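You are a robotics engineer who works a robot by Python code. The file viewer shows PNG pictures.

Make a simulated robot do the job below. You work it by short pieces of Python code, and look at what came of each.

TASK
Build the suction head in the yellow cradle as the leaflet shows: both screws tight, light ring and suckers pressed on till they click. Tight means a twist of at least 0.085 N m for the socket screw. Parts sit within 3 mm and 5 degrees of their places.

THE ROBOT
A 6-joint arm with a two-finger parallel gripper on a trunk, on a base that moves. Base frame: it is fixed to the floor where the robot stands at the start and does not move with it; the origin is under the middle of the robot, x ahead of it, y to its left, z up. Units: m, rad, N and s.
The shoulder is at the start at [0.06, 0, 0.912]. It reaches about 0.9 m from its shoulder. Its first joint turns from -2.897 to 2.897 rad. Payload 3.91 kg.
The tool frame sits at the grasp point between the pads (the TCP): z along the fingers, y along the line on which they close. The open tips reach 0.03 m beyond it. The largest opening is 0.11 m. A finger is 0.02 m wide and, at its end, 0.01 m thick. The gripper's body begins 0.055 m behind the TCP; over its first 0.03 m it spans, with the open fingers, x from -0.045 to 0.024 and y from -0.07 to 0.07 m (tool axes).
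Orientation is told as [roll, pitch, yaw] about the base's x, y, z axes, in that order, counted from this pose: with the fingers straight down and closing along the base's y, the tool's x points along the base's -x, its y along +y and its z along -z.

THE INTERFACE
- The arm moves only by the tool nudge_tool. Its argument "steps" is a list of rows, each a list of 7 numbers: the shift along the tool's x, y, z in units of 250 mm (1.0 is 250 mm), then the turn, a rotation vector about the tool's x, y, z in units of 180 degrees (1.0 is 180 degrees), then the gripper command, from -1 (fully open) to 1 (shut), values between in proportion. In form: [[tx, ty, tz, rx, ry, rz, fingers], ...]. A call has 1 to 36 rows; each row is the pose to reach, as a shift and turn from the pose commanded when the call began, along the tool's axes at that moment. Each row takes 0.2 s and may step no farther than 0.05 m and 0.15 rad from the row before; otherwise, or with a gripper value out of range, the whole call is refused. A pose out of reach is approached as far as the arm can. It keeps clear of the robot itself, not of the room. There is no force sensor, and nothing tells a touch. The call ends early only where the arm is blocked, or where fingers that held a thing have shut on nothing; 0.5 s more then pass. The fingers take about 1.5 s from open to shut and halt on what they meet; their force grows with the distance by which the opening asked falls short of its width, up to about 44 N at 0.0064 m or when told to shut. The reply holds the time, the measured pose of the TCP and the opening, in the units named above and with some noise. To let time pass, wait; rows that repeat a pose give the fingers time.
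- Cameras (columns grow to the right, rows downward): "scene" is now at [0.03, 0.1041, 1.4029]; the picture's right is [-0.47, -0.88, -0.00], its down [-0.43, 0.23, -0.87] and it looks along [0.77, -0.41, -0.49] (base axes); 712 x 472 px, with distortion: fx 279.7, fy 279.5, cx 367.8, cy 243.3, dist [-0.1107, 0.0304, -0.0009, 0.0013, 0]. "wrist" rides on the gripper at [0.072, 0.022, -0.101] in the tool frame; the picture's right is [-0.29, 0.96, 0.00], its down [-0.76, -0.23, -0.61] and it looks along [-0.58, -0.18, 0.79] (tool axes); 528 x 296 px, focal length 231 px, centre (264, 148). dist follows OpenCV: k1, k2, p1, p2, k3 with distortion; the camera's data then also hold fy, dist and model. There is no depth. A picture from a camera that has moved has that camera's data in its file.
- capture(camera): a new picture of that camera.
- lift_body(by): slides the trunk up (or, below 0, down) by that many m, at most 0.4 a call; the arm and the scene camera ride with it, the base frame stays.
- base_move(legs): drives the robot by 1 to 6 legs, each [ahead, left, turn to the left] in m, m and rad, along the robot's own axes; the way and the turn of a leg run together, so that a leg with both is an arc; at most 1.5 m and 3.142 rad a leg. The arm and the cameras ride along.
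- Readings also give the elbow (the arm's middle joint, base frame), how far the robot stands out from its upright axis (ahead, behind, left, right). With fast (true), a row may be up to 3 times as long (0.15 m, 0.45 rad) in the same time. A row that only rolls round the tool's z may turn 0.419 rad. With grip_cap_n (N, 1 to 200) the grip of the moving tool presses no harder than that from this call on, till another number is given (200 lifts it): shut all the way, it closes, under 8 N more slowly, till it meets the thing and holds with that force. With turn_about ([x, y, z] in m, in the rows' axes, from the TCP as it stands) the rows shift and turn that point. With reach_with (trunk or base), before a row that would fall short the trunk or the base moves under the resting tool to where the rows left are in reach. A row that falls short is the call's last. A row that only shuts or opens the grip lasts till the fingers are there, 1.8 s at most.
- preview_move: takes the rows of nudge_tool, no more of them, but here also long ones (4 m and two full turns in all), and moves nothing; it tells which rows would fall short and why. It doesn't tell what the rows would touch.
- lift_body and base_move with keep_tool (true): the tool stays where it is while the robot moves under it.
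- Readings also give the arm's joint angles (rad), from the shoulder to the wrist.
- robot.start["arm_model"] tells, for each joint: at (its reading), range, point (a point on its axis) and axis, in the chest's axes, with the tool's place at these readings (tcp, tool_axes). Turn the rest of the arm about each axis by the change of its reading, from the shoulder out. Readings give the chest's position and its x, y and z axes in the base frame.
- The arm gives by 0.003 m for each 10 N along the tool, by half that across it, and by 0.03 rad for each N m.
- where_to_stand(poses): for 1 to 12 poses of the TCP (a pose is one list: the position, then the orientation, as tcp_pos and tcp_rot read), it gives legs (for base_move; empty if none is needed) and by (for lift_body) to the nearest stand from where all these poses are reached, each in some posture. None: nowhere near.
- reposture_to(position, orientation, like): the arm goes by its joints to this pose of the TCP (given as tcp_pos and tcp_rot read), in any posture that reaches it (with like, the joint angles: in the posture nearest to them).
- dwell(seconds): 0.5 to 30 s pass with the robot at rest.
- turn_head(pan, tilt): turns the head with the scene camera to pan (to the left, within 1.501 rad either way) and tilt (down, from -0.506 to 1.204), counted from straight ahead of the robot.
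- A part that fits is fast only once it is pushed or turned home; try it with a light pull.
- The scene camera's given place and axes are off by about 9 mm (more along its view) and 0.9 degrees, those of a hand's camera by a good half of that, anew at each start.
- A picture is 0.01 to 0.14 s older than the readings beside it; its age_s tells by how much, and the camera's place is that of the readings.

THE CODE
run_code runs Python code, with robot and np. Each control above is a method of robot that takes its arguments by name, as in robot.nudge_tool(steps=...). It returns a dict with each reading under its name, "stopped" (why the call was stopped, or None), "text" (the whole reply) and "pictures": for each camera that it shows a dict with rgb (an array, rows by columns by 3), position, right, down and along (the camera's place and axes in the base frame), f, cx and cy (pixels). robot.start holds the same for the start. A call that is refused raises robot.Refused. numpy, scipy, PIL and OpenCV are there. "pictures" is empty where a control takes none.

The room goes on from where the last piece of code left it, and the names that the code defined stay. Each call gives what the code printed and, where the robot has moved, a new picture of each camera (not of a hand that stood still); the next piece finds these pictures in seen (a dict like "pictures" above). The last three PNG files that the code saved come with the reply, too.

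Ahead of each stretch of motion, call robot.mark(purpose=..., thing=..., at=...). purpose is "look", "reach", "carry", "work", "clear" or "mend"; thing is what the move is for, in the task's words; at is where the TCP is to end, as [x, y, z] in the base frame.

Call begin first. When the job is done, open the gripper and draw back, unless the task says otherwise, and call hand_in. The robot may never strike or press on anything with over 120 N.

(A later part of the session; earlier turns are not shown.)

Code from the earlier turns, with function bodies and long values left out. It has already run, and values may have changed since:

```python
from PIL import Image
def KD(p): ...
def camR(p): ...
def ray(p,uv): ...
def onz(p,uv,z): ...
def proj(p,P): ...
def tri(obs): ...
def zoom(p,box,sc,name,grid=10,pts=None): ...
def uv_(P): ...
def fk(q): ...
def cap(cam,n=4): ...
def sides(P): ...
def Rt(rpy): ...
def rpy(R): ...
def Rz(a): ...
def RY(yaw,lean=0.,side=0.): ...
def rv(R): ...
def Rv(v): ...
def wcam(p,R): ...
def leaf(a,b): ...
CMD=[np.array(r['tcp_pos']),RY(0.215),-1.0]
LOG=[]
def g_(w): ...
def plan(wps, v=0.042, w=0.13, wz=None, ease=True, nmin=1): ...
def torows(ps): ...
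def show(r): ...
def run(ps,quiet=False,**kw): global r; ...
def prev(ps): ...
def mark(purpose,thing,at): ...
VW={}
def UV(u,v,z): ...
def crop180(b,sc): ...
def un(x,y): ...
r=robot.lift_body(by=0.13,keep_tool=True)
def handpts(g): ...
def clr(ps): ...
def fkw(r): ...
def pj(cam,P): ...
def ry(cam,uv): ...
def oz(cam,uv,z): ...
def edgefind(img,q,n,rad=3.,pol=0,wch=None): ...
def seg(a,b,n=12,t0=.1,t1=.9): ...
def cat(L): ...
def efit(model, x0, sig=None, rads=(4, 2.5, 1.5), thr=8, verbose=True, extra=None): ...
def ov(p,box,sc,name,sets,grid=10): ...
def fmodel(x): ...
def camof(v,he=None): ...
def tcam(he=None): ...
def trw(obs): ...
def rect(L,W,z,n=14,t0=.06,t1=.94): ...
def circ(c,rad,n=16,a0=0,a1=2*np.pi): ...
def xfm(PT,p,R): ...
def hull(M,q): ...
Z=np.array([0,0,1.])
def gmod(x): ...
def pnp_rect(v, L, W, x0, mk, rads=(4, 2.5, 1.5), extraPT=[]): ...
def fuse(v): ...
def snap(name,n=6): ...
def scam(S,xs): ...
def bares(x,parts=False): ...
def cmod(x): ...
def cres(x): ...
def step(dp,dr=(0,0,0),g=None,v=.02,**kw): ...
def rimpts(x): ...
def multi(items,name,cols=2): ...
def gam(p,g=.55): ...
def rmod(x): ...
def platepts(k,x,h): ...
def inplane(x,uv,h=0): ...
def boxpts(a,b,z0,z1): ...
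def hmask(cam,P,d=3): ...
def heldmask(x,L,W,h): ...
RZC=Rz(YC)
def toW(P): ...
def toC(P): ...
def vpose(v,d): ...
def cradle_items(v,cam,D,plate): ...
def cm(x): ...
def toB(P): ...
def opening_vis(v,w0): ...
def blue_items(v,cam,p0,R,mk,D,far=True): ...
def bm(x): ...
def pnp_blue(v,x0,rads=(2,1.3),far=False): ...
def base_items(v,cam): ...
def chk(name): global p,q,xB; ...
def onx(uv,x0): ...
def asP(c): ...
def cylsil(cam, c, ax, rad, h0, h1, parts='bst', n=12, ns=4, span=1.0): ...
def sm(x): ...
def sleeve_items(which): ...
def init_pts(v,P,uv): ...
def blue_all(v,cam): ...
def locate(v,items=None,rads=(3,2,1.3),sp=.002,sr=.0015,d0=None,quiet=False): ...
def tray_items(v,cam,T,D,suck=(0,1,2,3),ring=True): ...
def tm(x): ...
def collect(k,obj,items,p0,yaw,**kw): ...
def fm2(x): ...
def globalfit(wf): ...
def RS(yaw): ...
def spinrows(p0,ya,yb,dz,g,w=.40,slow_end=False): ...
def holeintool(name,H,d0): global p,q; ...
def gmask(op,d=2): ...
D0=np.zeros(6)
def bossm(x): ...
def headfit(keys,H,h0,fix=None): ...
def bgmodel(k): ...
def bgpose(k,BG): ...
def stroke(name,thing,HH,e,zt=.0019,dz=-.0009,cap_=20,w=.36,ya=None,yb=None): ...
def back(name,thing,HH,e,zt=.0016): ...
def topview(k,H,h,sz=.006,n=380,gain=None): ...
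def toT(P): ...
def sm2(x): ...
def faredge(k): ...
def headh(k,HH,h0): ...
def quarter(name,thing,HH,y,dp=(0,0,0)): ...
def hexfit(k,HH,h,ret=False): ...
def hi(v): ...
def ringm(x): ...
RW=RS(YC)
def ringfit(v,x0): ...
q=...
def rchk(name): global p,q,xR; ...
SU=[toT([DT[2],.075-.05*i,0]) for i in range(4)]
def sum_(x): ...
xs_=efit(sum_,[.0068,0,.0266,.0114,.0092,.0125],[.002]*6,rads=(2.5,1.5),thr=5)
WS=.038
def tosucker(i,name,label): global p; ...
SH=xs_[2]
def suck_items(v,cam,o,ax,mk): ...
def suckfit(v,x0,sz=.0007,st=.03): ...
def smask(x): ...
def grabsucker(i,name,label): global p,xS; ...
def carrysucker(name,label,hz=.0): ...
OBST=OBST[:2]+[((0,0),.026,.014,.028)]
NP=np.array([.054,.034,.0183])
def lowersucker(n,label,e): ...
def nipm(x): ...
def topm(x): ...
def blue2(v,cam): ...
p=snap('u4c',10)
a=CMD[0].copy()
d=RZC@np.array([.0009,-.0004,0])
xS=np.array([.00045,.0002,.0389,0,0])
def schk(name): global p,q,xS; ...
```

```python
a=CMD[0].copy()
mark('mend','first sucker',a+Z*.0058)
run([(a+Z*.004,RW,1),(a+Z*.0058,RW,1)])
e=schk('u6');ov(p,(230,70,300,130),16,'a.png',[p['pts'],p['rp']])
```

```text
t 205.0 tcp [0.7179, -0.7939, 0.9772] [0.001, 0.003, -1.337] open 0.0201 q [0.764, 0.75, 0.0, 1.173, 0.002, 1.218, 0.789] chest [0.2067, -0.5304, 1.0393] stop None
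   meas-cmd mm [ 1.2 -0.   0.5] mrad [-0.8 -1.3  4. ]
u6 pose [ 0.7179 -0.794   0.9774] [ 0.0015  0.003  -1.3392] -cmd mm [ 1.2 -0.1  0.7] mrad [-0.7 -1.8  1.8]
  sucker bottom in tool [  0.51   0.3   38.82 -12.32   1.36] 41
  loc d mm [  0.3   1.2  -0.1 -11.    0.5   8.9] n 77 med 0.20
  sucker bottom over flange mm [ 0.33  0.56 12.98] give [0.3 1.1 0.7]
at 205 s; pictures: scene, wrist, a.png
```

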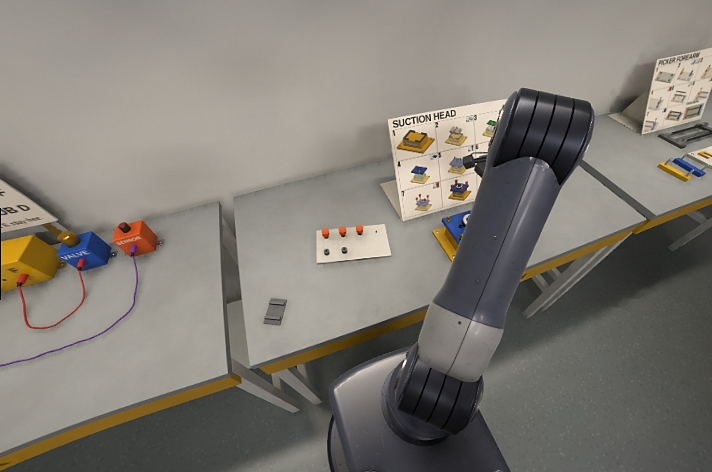

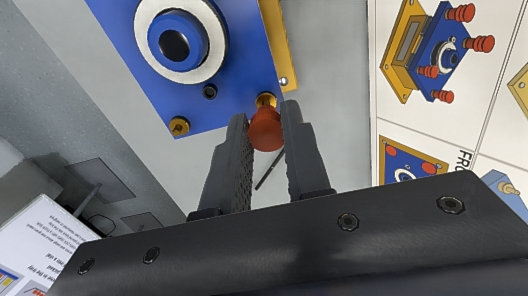

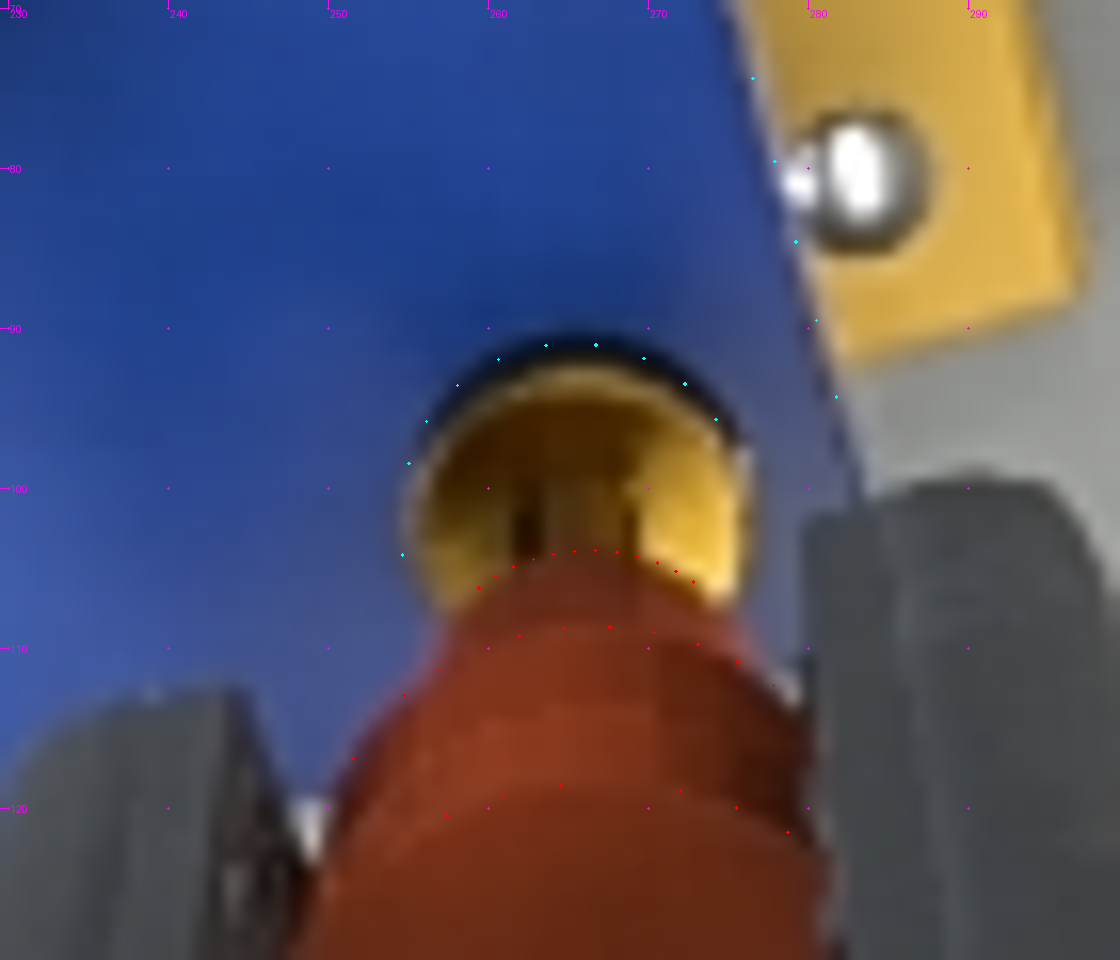

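```python
a=CMD[0]+RZC@np.array([-.0004,-.0004,0])
mark('work','first sucker',a-Z*.0072)
ps=[(a-Z*.0022,RW,1),(a-Z*.0042,RW,1)]
for k,th in enumerate(np.radians([180,270,0,90])):
    ps.append((a-Z*(.0048+.0005*k)+RZC@np.array([np.cos(th),np.sin(th),0])*.0013,RW,1))
ps.append((a-Z*.0072,RW,1))
run(ps)
e=schk('u7');ov(p,(230,70,300,130),16,'a.png',[p['pts'],p['rp']])
```

```text
t 206.8 tcp [0.7173, -0.7945, 0.9695] [0.001, 0.003, -1.337] open 0.0201 q [0.763, 0.757, 0.0, 1.185, 0.002, 1.201, 0.789] chest [0.2067, -0.5303, 1.0393] stop None
   meas-cmd mm [ 1.1 -0.9  0. ] mrad [-0.8 -1.3  4. ]
u7 pose [ 0.7177 -0.7934  0.9696] [ 0.0004  0.0032 -1.3381] -cmd mm [1.5 0.2 0.1] mrad [-0.8 -0.7  2.9]
  sucker bottom in tool [  0.63   0.39  38.76 -16.02   0.66] 41
  loc d mm [ 0.3  1.2  0.8 -1.5  0.   2.3] n 78 med 0.15
  sucker bottom over flange mm [-0.68  0.65  6.26] give [0.2 1.5 0.1]
at 207 s; pictures: scene, wrist, a.png
```

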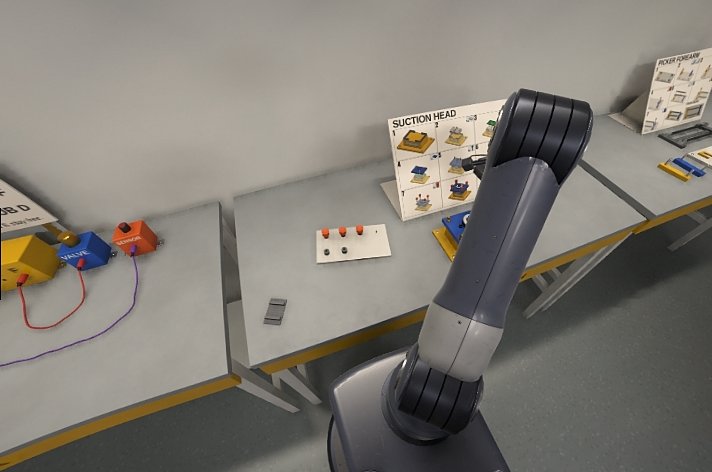

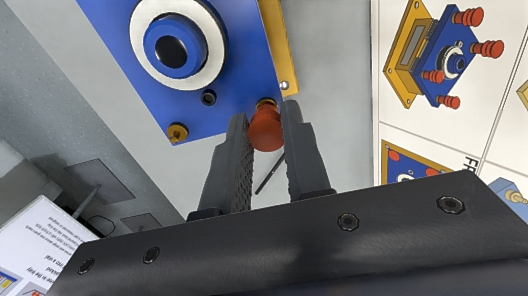

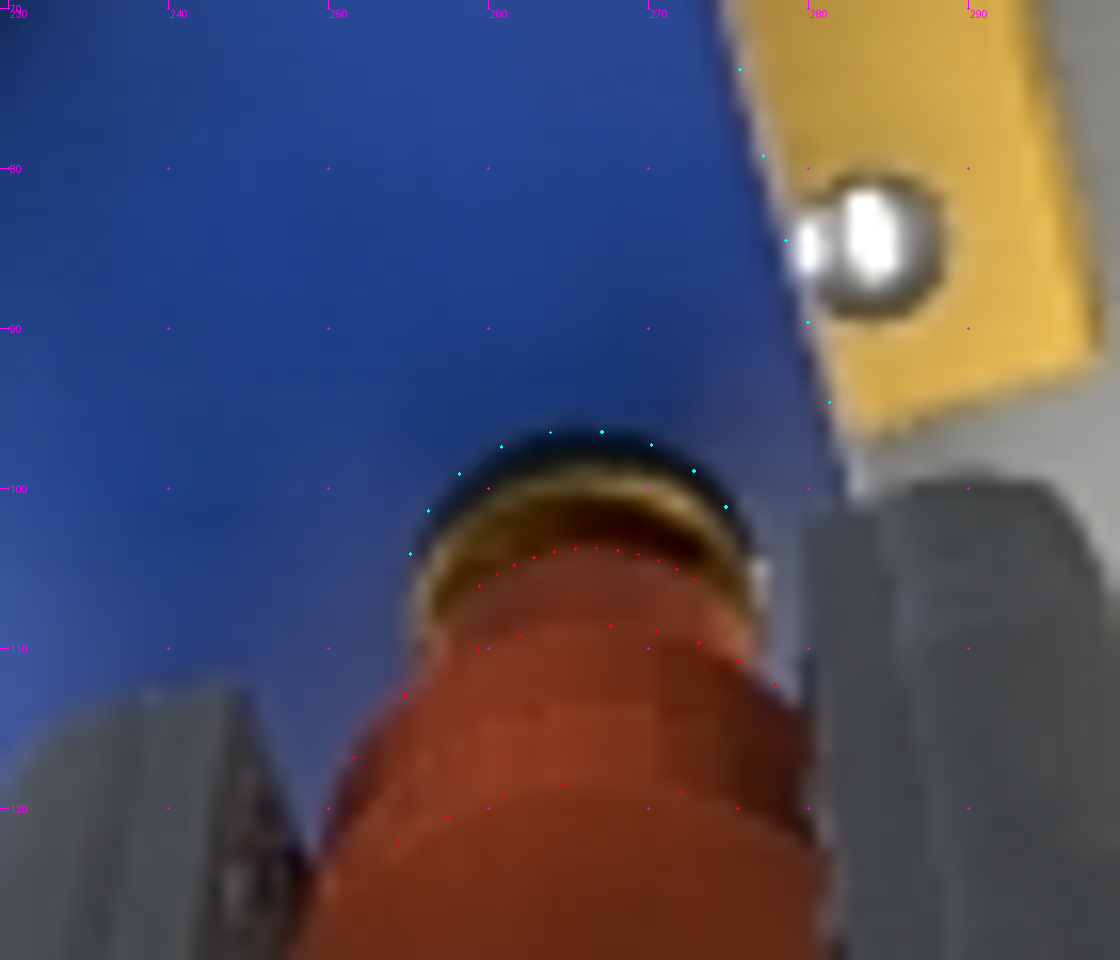

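```python
a=CMD[0].copy()
mark('work','first sucker',a-Z*.0063)
run([(a-Z*h,RW,1) for h in(.003,.006,.0085,.0102)])
e=schk('u8');ov(p,(230,70,300,130),16,'a.png',[p['pts'],p['rp']])
```

```text
t 207.9 tcp [0.718, -0.7929, 0.9649] [0.001, 0.001, -1.337] open 0.0205 q [0.763, 0.766, 0.0, 1.187, 0.0, 1.189, 0.791] chest [0.2062, -0.5302, 1.0399] stop None
   meas-cmd mm [1.8 0.7 5.6] mrad [-2.8 -1.8  4. ]
u8 pose [ 0.7179 -0.7933  0.9652] [ 0.0009  0.0015 -1.3387] -cmd mm [1.7 0.3 5.9] mrad [-2.4 -1.5  2.3]
  sucker bottom in tool [  1.75   0.52  38.16 -49.43   0.81] 40
  loc d mm [ 0.   1.4  0.6 -0.4  0.2  3.7] n 71 med 0.14
  sucker bottom over flange mm [-2.05  0.83  2.16] give [0.1 1.7 5.9]
at 208 s; pictures: scene, wrist, a.png
```

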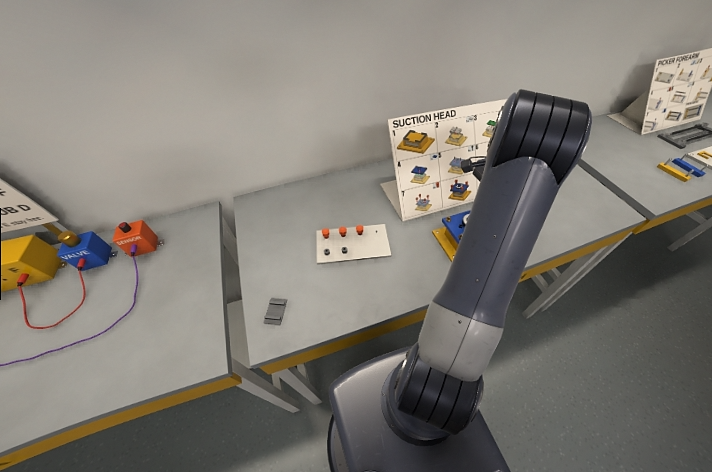

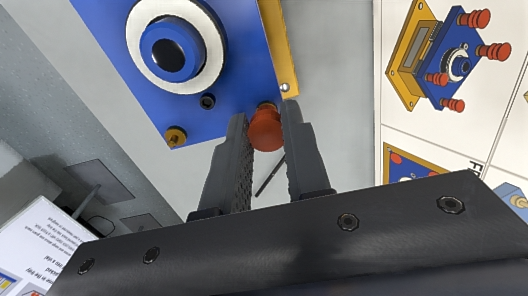

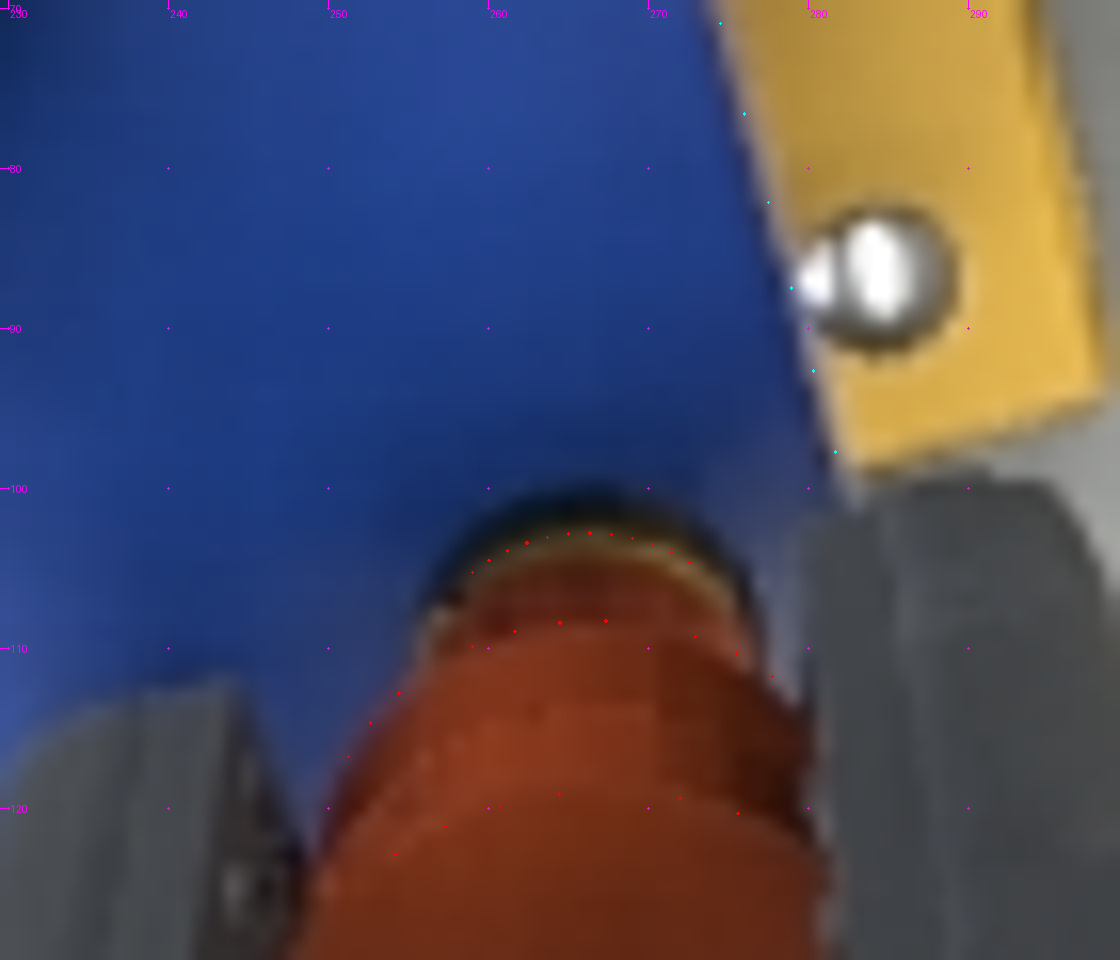

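```python
a=CMD[0].copy();XS0=np.array([.0005,.0003,.0386,0,0])
def schk(name,fit=True):
    global p,q,xS
    p=snap(name)
    if fit: xS=suckfit(p,xS,sz=.0002,st=.004)
    p['hm']=smask(xS);q=locate(p,d0=D0,rads=(4,2.5,1.5,1.2));e=toC(q['p']+q['R']@xS[:3])-NP;print('  sucker bottom over flange mm',np.round(e*1e3,2),'give',np.round(RZC.T@(p['p']-CMD[0])*1e3,1));return e
xS=XS0.copy()
mark('work','first sucker',a+Z*.009)
run([(a+Z*h,RW,1) for h in(.004,.007,.0088)])
e=schk('u9',False);multi([(VW['u8'],(240,70,300,130),10),(p,(240,70,300,130),10)],'a.png')
```

```text
t 208.7 tcp [0.7178, -0.7931, 0.9652] [0.002, 0.001, -1.337] open 0.0205 q [0.763, 0.759, 0.0, 1.194, 0.002, 1.187, 0.791] chest [0.2059, -0.5298, 1.0394] stop None
   meas-cmd mm [ 1.6  0.5 -2.9] mrad [-2.6 -2.7  4. ]
u9 pose [ 0.7173 -0.7929  0.9655] [ 0.0023  0.0017 -1.3392] -cmd mm [ 1.1  0.7 -2.6] mrad [-1.8 -2.9  1.8]
  loc d mm [ 0.6  1.2  0.5 -1.4  0.3  4.2] n 72 med 0.16
  sucker bottom over flange mm [-0.99  0.68  2.01] give [-0.4  1.2 -2.6]
at 209 s; pictures: scene, wrist, a.png
```

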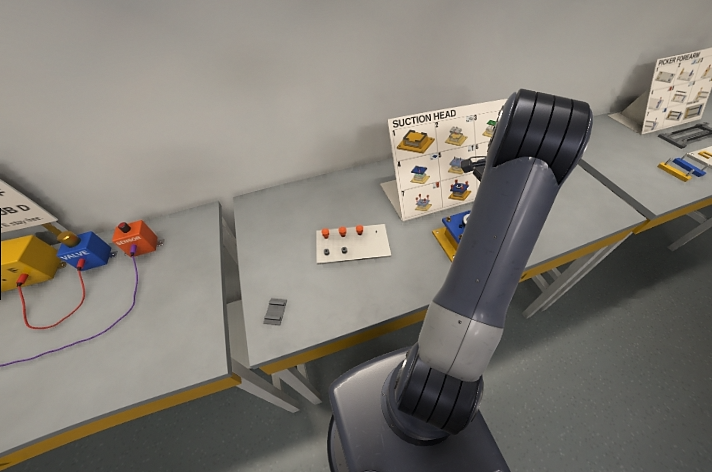

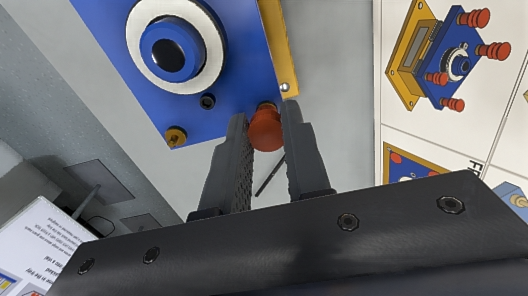

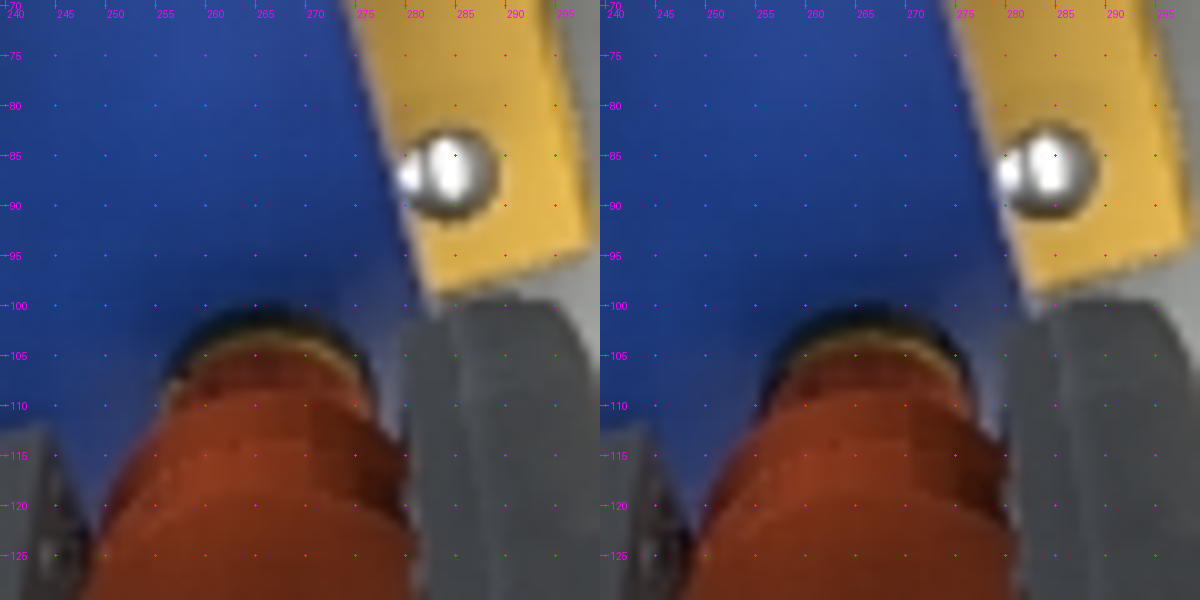

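```python
for i in range(len(LOG)-62,len(LOG)):
    c,rr_=LOG[i];c0=LOG[i-1][0]
    print(i,np.round(toC(c[0])*1e3,1),'dz %.1f'%((c[0][2]-c0[0][2])*1e3),'give z %.1f'%((rr_['tcp_pos'][2]-c[0][2])*1e3),'open %.4f'%rr_['opening'], 'chestz %.4f'%[v for k,v in rr_.items() if k.startswith('chest')][0][2])
```

```text
24 [-20.5  -1.3  88.2] dz 55.0 give z -0.9 open 0.1095 chestz 1.0400
25 [-348.9   77.3   23.9] dz -64.3 give z -1.5 open 0.0318 chestz 1.0396
26 [-349.9   76.5   -1.1] dz -25.0 give z -2.4 open 0.0249 chestz 1.0396
27 [-348.7   77.3   -1.1] dz 0.0 give z -2.0 open 0.0087 chestz 1.0396
28 [-32.8  -2.   68.4] dz 69.5 give z 0.4 open 0.0087 chestz 1.0396
29 [-36.8  -1.4  62.3] dz -6.1 give z 0.2 open 0.0087 chestz 1.0396
30 [-37.   -2.2  56.8] dz -5.5 give z -0.7 open 0.0087 chestz 1.0396
31 [-37.1  -2.1  46. ] dz -10.8 give z -0.3 open 0.0087 chestz 1.0396
32 [-36.1  -1.7  44.1] dz -1.9 give z -0.8 open 0.0087 chestz 1.0396
33 [-36.1  -1.7  45.7] dz 1.6 give z -2.4 open 0.0087 chestz 1.0395
34 [-36.1  -1.7  45.7] dz 0.0 give z 0.8 open 0.0132 chestz 1.0397
35 [-36.1  -1.7  45.7] dz 0.0 give z -0.0 open 0.0132 chestz 1.0396
36 [-36.1  -1.7  45.7] dz 0.0 give z -0.4 open 0.0132 chestz 1.0396
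37 [-34.9  -0.6  43.4] dz -2.3 give z 1.3 open 0.0091 chestz 1.0396
38 [-34.6  -1.1  43.4] dz 0.0 give z 1.3 open 0.0139 chestz 1.0396
39 [-35.2  -1.3  45.9] dz 2.5 give z 0.5 open 0.0083 chestz 1.0396
40 [-35.2  -1.3  45.9] dz 0.0 give z -0.8 open 0.0136 chestz 1.0396
41 [-34.7  -0.8  46.2] dz 0.3 give z 0.3 open 0.0136 chestz 1.0396
42 [-34.7  -0.8  45.3] dz -0.9 give z -0.8 open 0.0087 chestz 1.0396
43 [-34.6  -0.8  46.2] dz 0.9 give z -0.4 open 0.0140 chestz 1.0396
44 [-34.8  -0.7  45.4] dz -0.8 give z 0.6 open 0.0092 chestz 1.0396
45 [-34.8  -0.7  45.4] dz 0.0 give z -1.1 open 0.0138 chestz 1.0396
46 [-34.8  -0.7  45.6] dz 0.2 give z -0.9 open 0.0083 chestz 1.0396
47 [-34.8  -0.7  45.6] dz 0.0 give z -1.1 open 0.0133 chestz 1.0396
48 [-397.4   86.7    2.4] dz -43.1 give z 1.0 open 0.0221 chestz 1.0405
49 [-397.    88.     0.2] dz -2.2 give z 0.3 open 0.0088 chestz 1.0405
50 [34.8 -0.8 66.5] dz 66.3 give z -0.4 open 0.0088 chestz 1.0404
51 [34.5 -1.7 57.5] dz -9.0 give z 1.4 open 0.0088 chestz 1.0404
52 [34.5 -1.7 47.4] dz -10.1 give z 0.9 open 0.0087 chestz 1.0404
53 [34.5 -1.7 43.4] dz -4.0 give z 3.2 open 0.0087 chestz 1.0405
54 [35.1 -2.1 44.5] dz 1.1 give z 1.6 open 0.0087 chestz 1.0404
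55 [35.8 -0.3 46.7] dz 2.2 give z -1.4 open 0.0136 chestz 1.0404
56 [35.8 -0.4 45.7] dz -1.1 give z -0.1 open 0.0090 chestz 1.0404
57 [35.5 -0.5 46.8] dz 1.1 give z -0.3 open 0.0138 chestz 1.0404
58 [35.6 -1.1 45.7] dz -1.0 give z 0.3 open 0.0084 chestz 1.0404
59 [35.5 -0.8 46.3] dz 0.6 give z -0.5 open 0.0138 chestz 1.0404
60 [35.7 -1.1 45.5] dz -0.8 give z -0.0 open 0.0093 chestz 1.0404
61 [35.8 -0.7 45.6] dz 0.1 give z -1.2 open 0.0134 chestz 1.0404
62 [36.  -0.7 45.9] dz 0.3 give z -0.4 open 0.0082 chestz 1.0404
63 [36.  -0.7 45.9] dz 0.0 give z 0.2 open 0.0133 chestz 1.0404
64 [35.6 -0.6 45.7] dz -0.2 give z 1.0 open 0.0079 chestz 1.0404
65 [35.6 -0.6 45.7] dz 0.0 give z -1.0 open 0.0135 chestz 1.0404
66 [35.6 -0.6 45.7] dz 0.0 give z 1.0 open 0.0078 chestz 1.0405
67 [35.6 -0.6 45.7] dz 0.0 give z 1.4 open 0.0084 chestz 1.0404
68 [35.6 -0.6 45.7] dz 0.0 give z 0.4 open 0.0137 chestz 1.0404
69 [-265.1   61.5   15.1] dz -30.6 give z -0.9 open 0.0654 chestz 1.0402
70 [-271.    63.6  -12.9] dz -28.0 give z -1.3 open 0.0498 chestz 1.0402
71 [ 0.2 -0.7 77.9] dz 90.8 give z -0.1 open 0.0498 chestz 1.0415
72 [-0.7 -1.  64.9] dz -13.0 give z -0.4 open 0.0498 chestz 1.0415
73 [-0.7 -1.  48.4] dz -16.6 give z 1.0 open 0.0498 chestz 1.0416
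74 [-0.7 -1.  40.9] dz -7.5 give z 8.5 open 0.0498 chestz 1.0400
75 [-0.7 -1.  52.9] dz 12.0 give z -2.8 open 0.0498 chestz 1.0413
76 [-0.7 -1.  49.1] dz -3.8 give z -0.1 open 0.0614 chestz 1.0415
77 [-238.1  111.7   21.6] dz -27.5 give z -1.7 open 0.0382 chestz 1.0397
78 [-238.8  111.8   -8.6] dz -30.1 give z -1.1 open 0.0201 chestz 1.0397
79 [53.8 32.6 70.2] dz 78.8 give z -1.8 open 0.0201 chestz 1.0393
80 [54.4 33.  63.8] dz -6.5 give z 2.6 open 0.0201 chestz 1.0394
81 [55.3 32.6 63.8] dz 0.0 give z 2.7 open 0.0201 chestz 1.0394
82 [55.3 32.6 69.6] dz 5.8 give z 0.5 open 0.0201 chestz 1.0393
83 [54.9 32.2 62.4] dz -7.2 give z 0.0 open 0.0201 chestz 1.0393
84 [54.9 32.2 52.2] dz -10.2 give z 5.6 open 0.0205 chestz 1.0399
85 [54.9 32.2 61. ] dz 8.8 give z -2.9 open 0.0205 chestz 1.0394
at 209 s; pictures: none, as the robot has not moved
```

```python
a=CMD[0].copy()
mark('work','first sucker',a+Z*.0015)
run([(a+Z*.0016,RW,1)])
e=schk('u10',False);multi([(VW['u9'],(240,70,300,130),10),(p,(240,70,300,130),10),(VW['u9'],(110,0,230,160),5),(p,(110,0,230,160),5)],'a.png')
```

```text
t 209.2 tcp [0.7176, -0.7932, 0.9666] [0.004, 0.0, -1.337] open 0.0202 q [0.763, 0.757, 0.0, 1.196, 0.003, 1.187, 0.789] chest [0.2059, -0.5298, 1.0396] stop None
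   meas-cmd mm [ 1.4  0.4 -3.1] mrad [-3.1 -4.9  4. ]
u10 pose [ 0.7171 -0.7923  0.9663] [ 0.0026  0.0015 -1.3382] -cmd mm [ 0.9  1.3 -3.3] mrad [-2.  -3.2  2.8]
  loc d mm [ 0.6  1.  -0.  -1.1  0.2  6.2] n 73 med 0.14
  sucker bottom over flange mm [-1.44  0.64  2.32] give [-1.   1.2 -3.3]
at 209 s; pictures: scene, wrist, a.png
```

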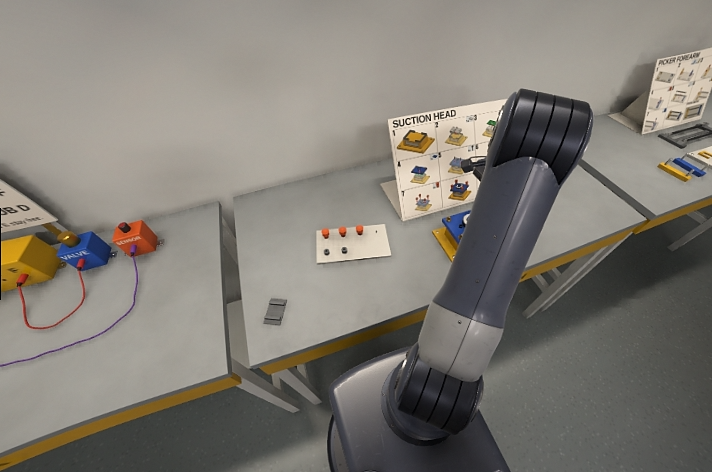

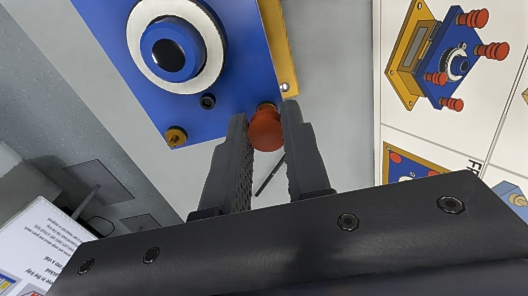

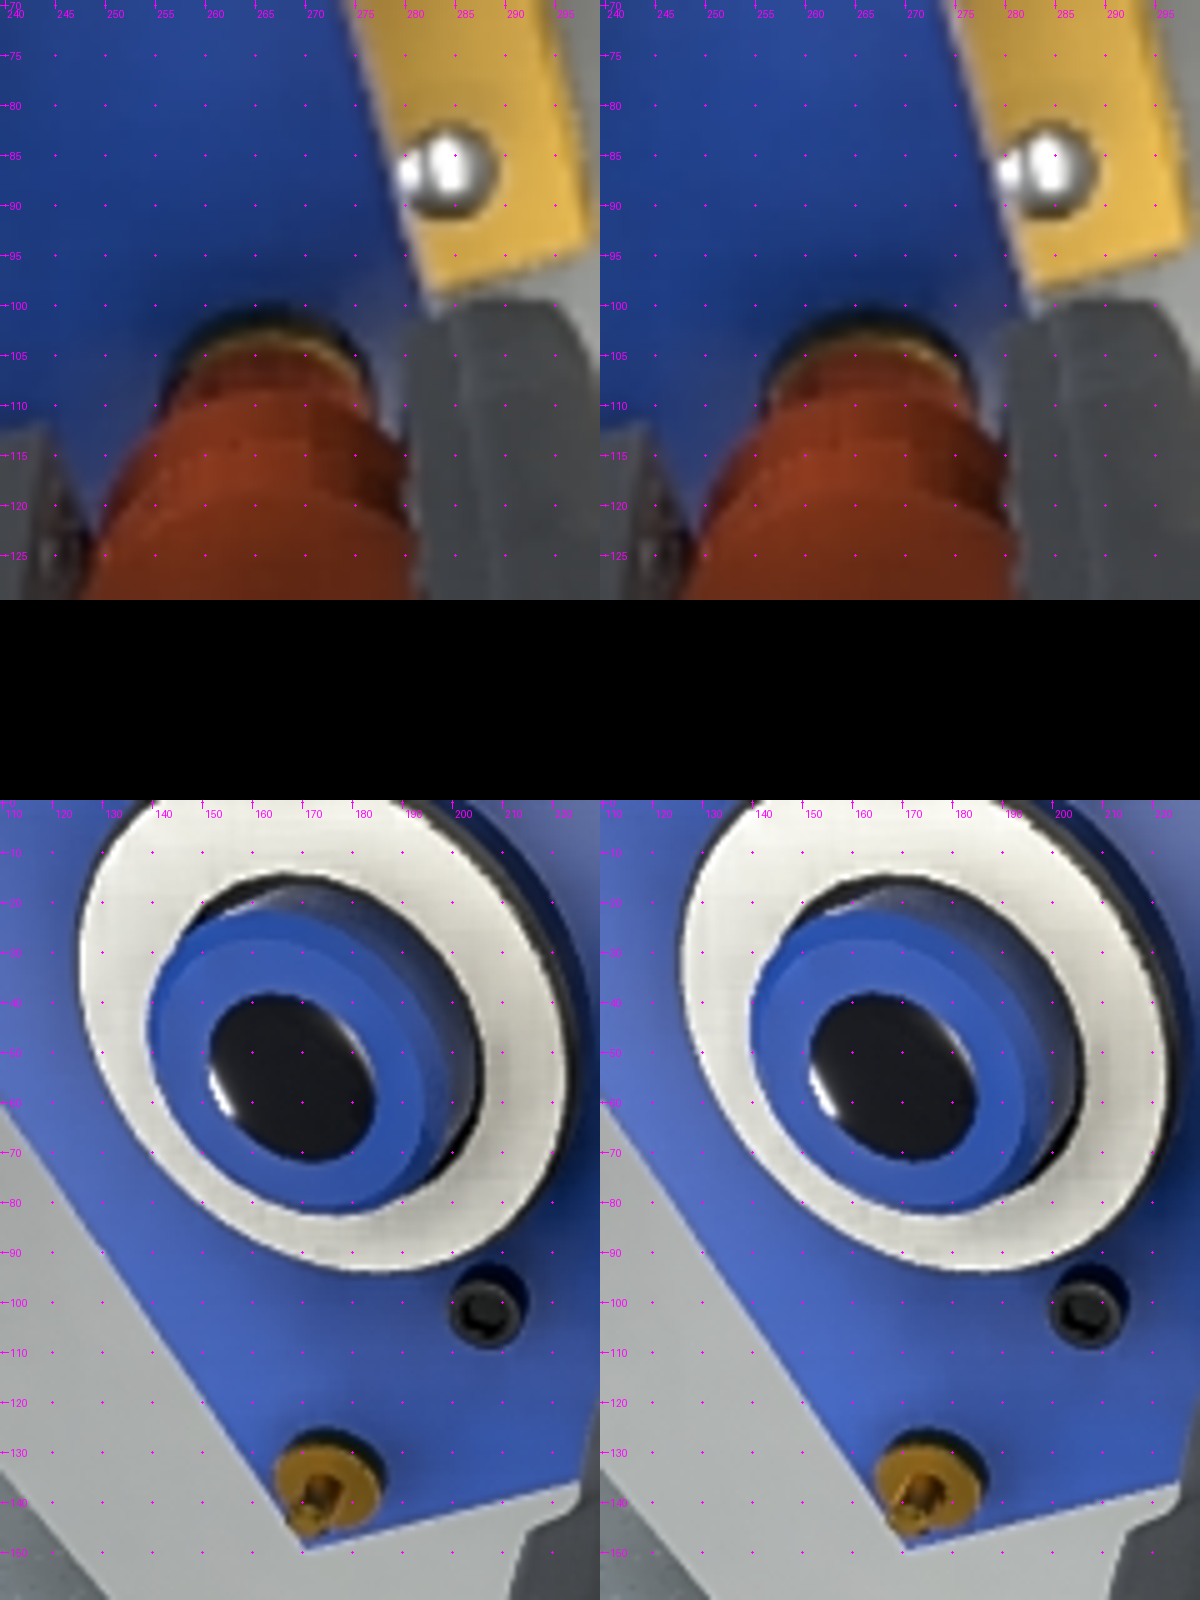

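```python
a=CMD[0]-Z*.0035
mark('clear','first sucker',a)
run([(a,RW,1),(a,RW,g_(WS))])
assert r['opening']>.03
OBST.append(((.054,.034),.012,.014,.046))
tosucker(2,'v1','second sucker')
x=suckfit(p,np.r_[p['R'].T@(SU[2]-p['p']),0,0],st=.003);ov(p,(200,0,340,140),7,'a.png',[p['rp']])
```

```text
t 209.8 tcp [0.7164, -0.7933, 0.9678] [0.004, 0.0, -1.337] open 0.0384 q [0.764, 0.759, 0.0, 1.194, 0.003, 1.185, 0.789] chest [0.2057, -0.5298, 1.0398] stop None
   meas-cmd mm [0.2 0.3 1.6] mrad [-3.1 -4.9  4. ]
14 0.0678886309228916
t 213.6 tcp [0.7278, -0.4397, 0.9287] [0.002, 0.0, -1.337] open 0.0384 q [0.052, 0.674, 0.0, 1.477, 0.0, 0.988, 1.501] chest [0.2063, -0.53, 1.0384] stop None
   meas-cmd mm [0.8 0.5 0. ] mrad [-3.5 -3.   4. ]
v1 pose [ 0.7276 -0.4403  0.9281] [ 0.0021  0.0003 -1.3383] -cmd mm [ 0.6 -0.1 -0.6] mrad [-3.2 -3.   2.7]
  sucker bottom in tool [ 0.9   0.8  69.9   1.03  0.91] 59
at 214 s; pictures: scene, wrist, a.png
```

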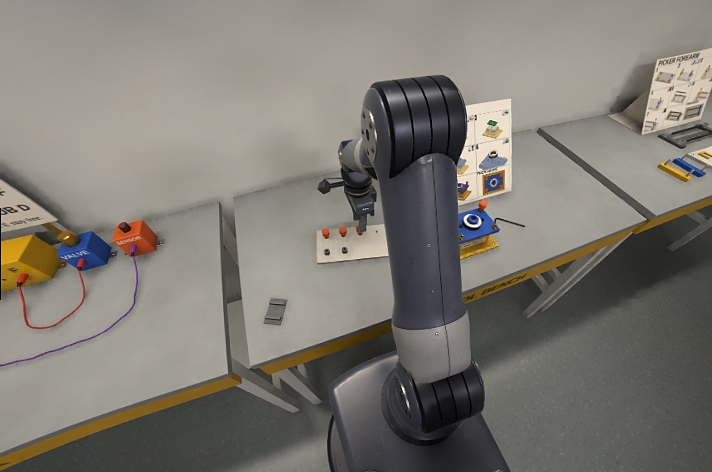

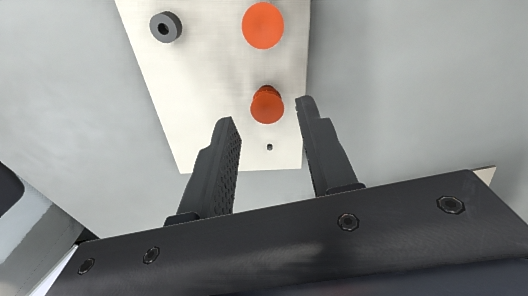

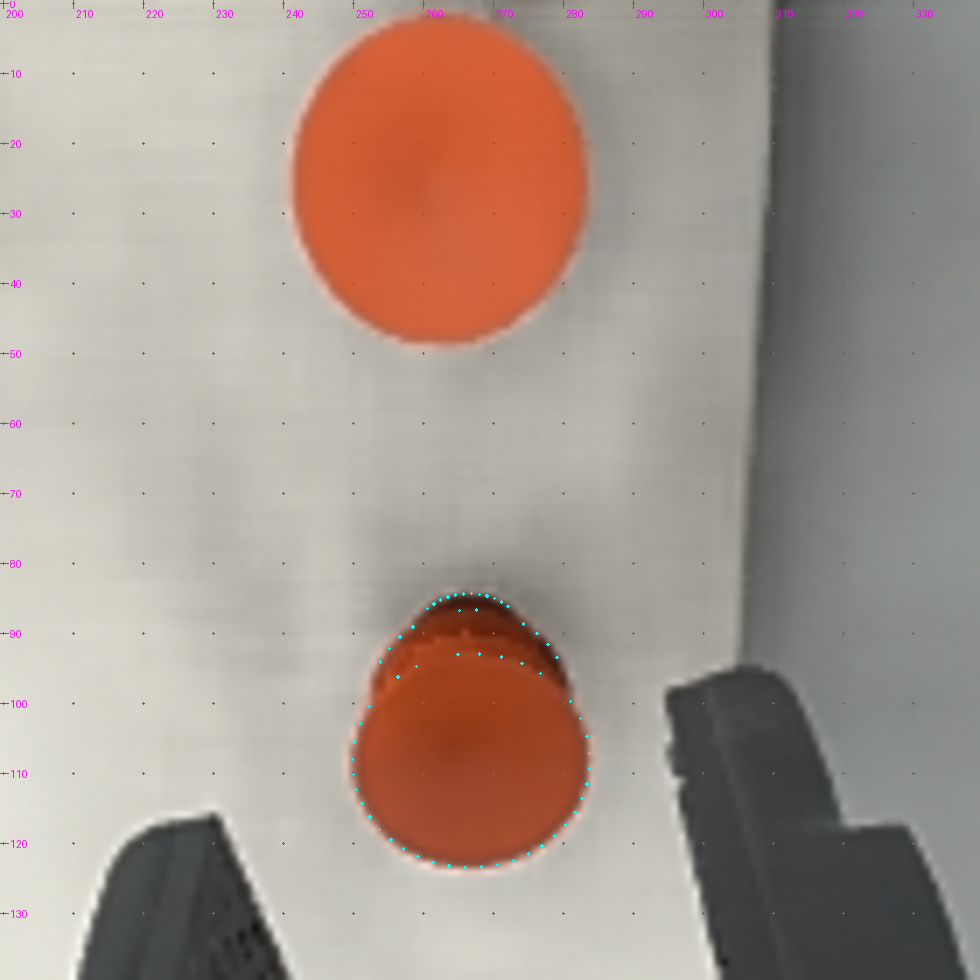

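```python
NP=np.array([.054,-.034,.0183])
ok=grabsucker(2,'v2','second sucker');print(ok)
if ok:
    xS=suckfit(p,np.r_[xS[:3],0,0],sz=.0005,st=.003)
    e=carrysucker('v3','second sucker');ov(p,(230,70,300,130),16,'b.png',[p['pts'],p['rp']])
```

```text
sucker bottom in tool [ 0.9   0.8  69.9   1.03  0.91] 59
t 215.9 tcp [0.7286, -0.4393, 0.8967] [0.0, -0.002, -1.338] open 0.0205 q [0.049, 0.737, 0.0, 1.485, -0.002, 0.92, 1.506] chest [0.2063, -0.5299, 1.0384] stop None
   meas-cmd mm [ 0.9 -0.2 -1.1] mrad [-5.9 -1.5  3. ]
v2 pose [ 0.7293 -0.4391  0.8965] [-0.0007 -0.002  -1.3392] -cmd mm [ 1.6  0.  -1.3] mrad [-6.1 -0.7  1.9]
  sucker bottom in tool [-0.22 -0.7  37.63  9.21 40.16] 38
True
  sucker bottom in tool [-0.2  -0.37 37.66  7.26 19.17] 39
15 0.08051786003991095 [[-124.0, 29.0, 56.0], [-94.0, 12.0, 57.0], [-64.0, -3.0, 57.0], [-33.0, -17.0, 58.0], [-1.0, -28.0, 58.0], [32.0, -34.0, 55.0], [52.0, -34.0, 42.0], [53.0, -35.0, 30.0]]
t 219.8 tcp [0.6512, -0.8077, 0.9745] [-0.002, -0.002, -1.338] open 0.0205 q [0.857, 0.635, 0.0, 1.374, -0.003, 1.133, 0.698] chest [0.2051, -0.5298, 1.0403] stop None
   meas-cmd mm [ 0.7 -0.5 -1.6] mrad [-6.4  0.5  3. ]
v3 pose [ 0.6508 -0.8072  0.9754] [-0.0022 -0.0008 -1.3388] -cmd mm [ 0.3 -0.  -0.7] mrad [-5.3  0.9  2.2]
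  sucker bottom in tool [-0.04 -0.43 37.56  0.07 27.72] 37
  loc d mm [ 0.6  0.5 -0.5 -0.1 -0.2  1.3] n 53 med 0.09
  sucker bottom over flange mm [-0.96 -0.33 11.96] give [ 0.1  0.3 -0.7]
at 220 s; pictures: scene, wrist, a.png, b.png
```

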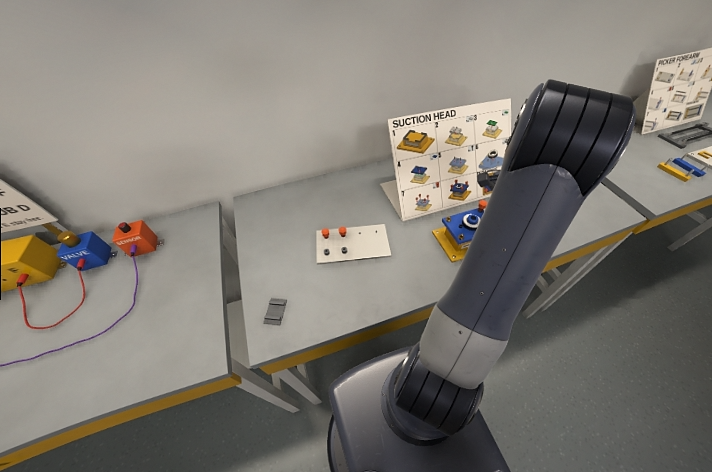

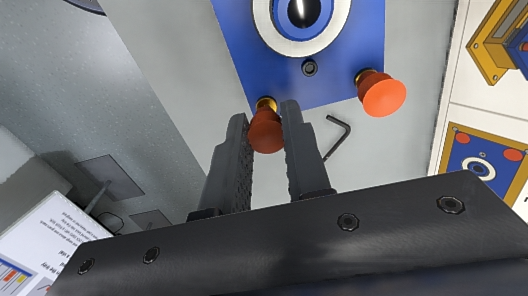

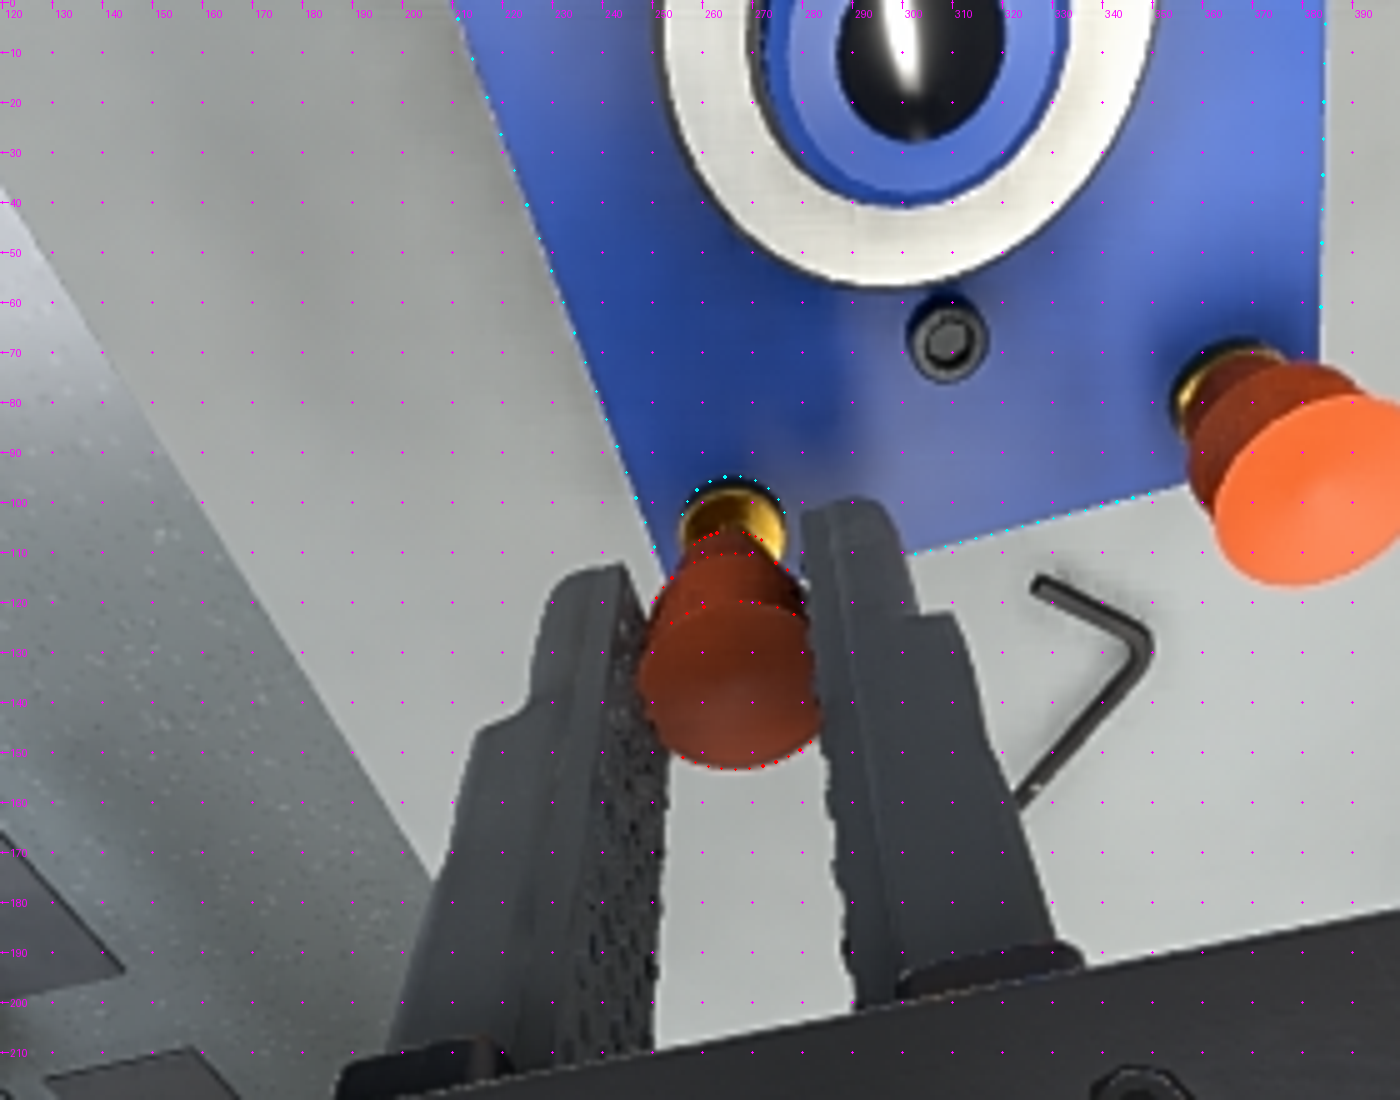

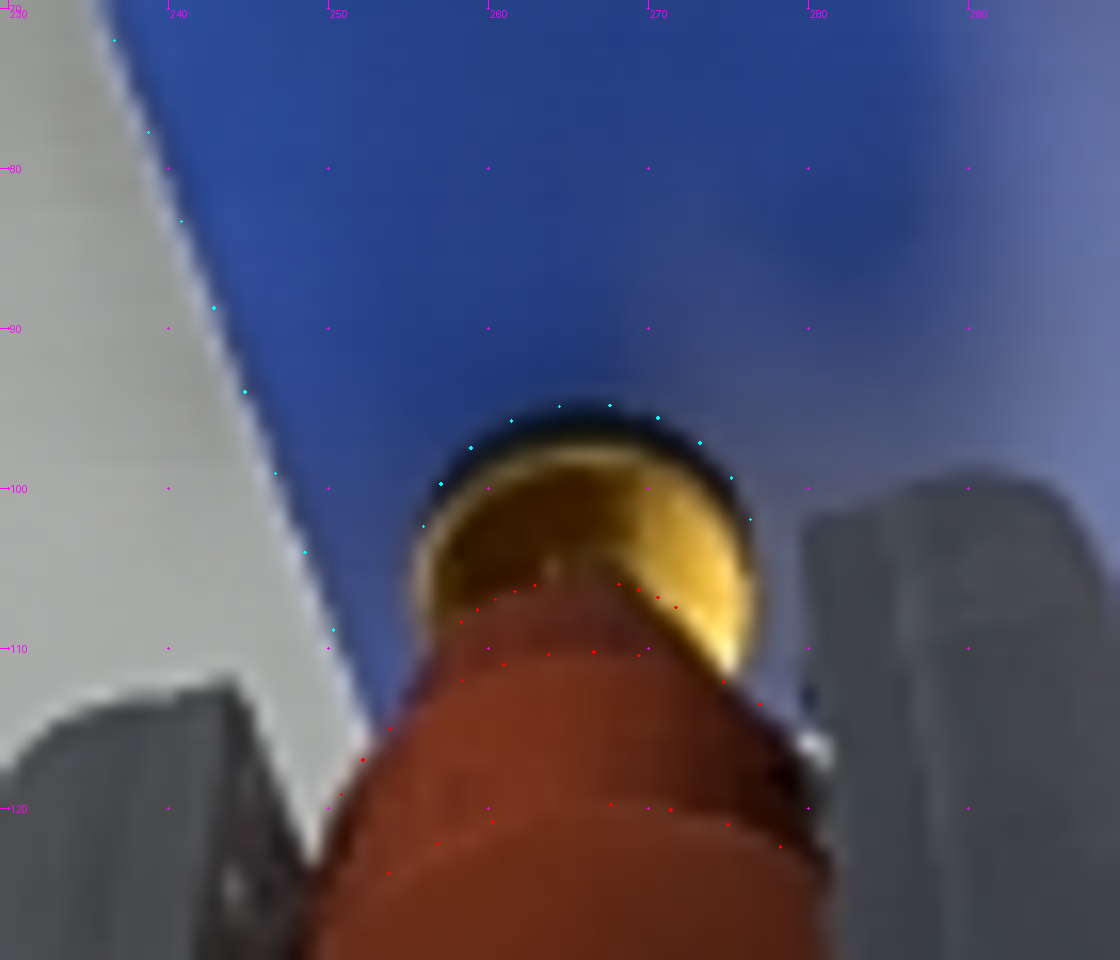

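```python
def placed(v,N,sz=.002,st=.03,sl=.0002):
    q=v['q'];cam=camof(q);mk=v['mk']|v.get('hm',0)
    mod=lambda x:suck_items(v,cam,toW(N+x[:3]),RZC@[x[3],x[4],1],mk)
    x=efit(mod,np.zeros(5),[sl,sl,sz,st,st],rads=(4,2,1.2),thr=5,verbose=False);pts=np.vstack([pj(m[1],m[2])[o[2]] for m,o in zip(mod(x),efit.obs)]);print('placed',N,np.round(x*1e3,2),len(pts));return pts
pts=placed(p,np.array([.054,.034,.0183]));pts=placed(p,np.array([.054,.034,.0183]),st=.001)
for it in range(2):x=suckfit(p,[0,-.0013,.0376,0,.05] if it==0 else x,sz=.0003,st=.05)
def gz(v,g=.6):
    w=dict(v);w['rgb']=(255*(v['rgb']/255.)**g).astype(np.uint8);return w
multi([(p,(345,60,410,120),10,[pts]),(gz(p),(245,90,290,130),14,[p['rp']]),(gz(VW['v2']),(245,90,290,130),14),(gz(VW['u2']),(245,90,290,130),14)],'a.png')
print(np.round((toC(q['p']+q['R']@x[:3])-NP)*1e3,2))
```

```text
placed [0.054  0.034  0.0183] [-1.42 -0.57  1.6  28.31 -3.79] 66
placed [0.054  0.034  0.0183] [-0.3  -0.34  0.91 -0.06 -0.49] 56
  sucker bottom in tool [  0.33  -0.91  37.43 -16.4   58.27] 38
  sucker bottom in tool [  0.69  -0.85  37.28 -30.46  61.39] 39
[-1.69 -0.75 12.24]
at 220 s; pictures: a.png
```

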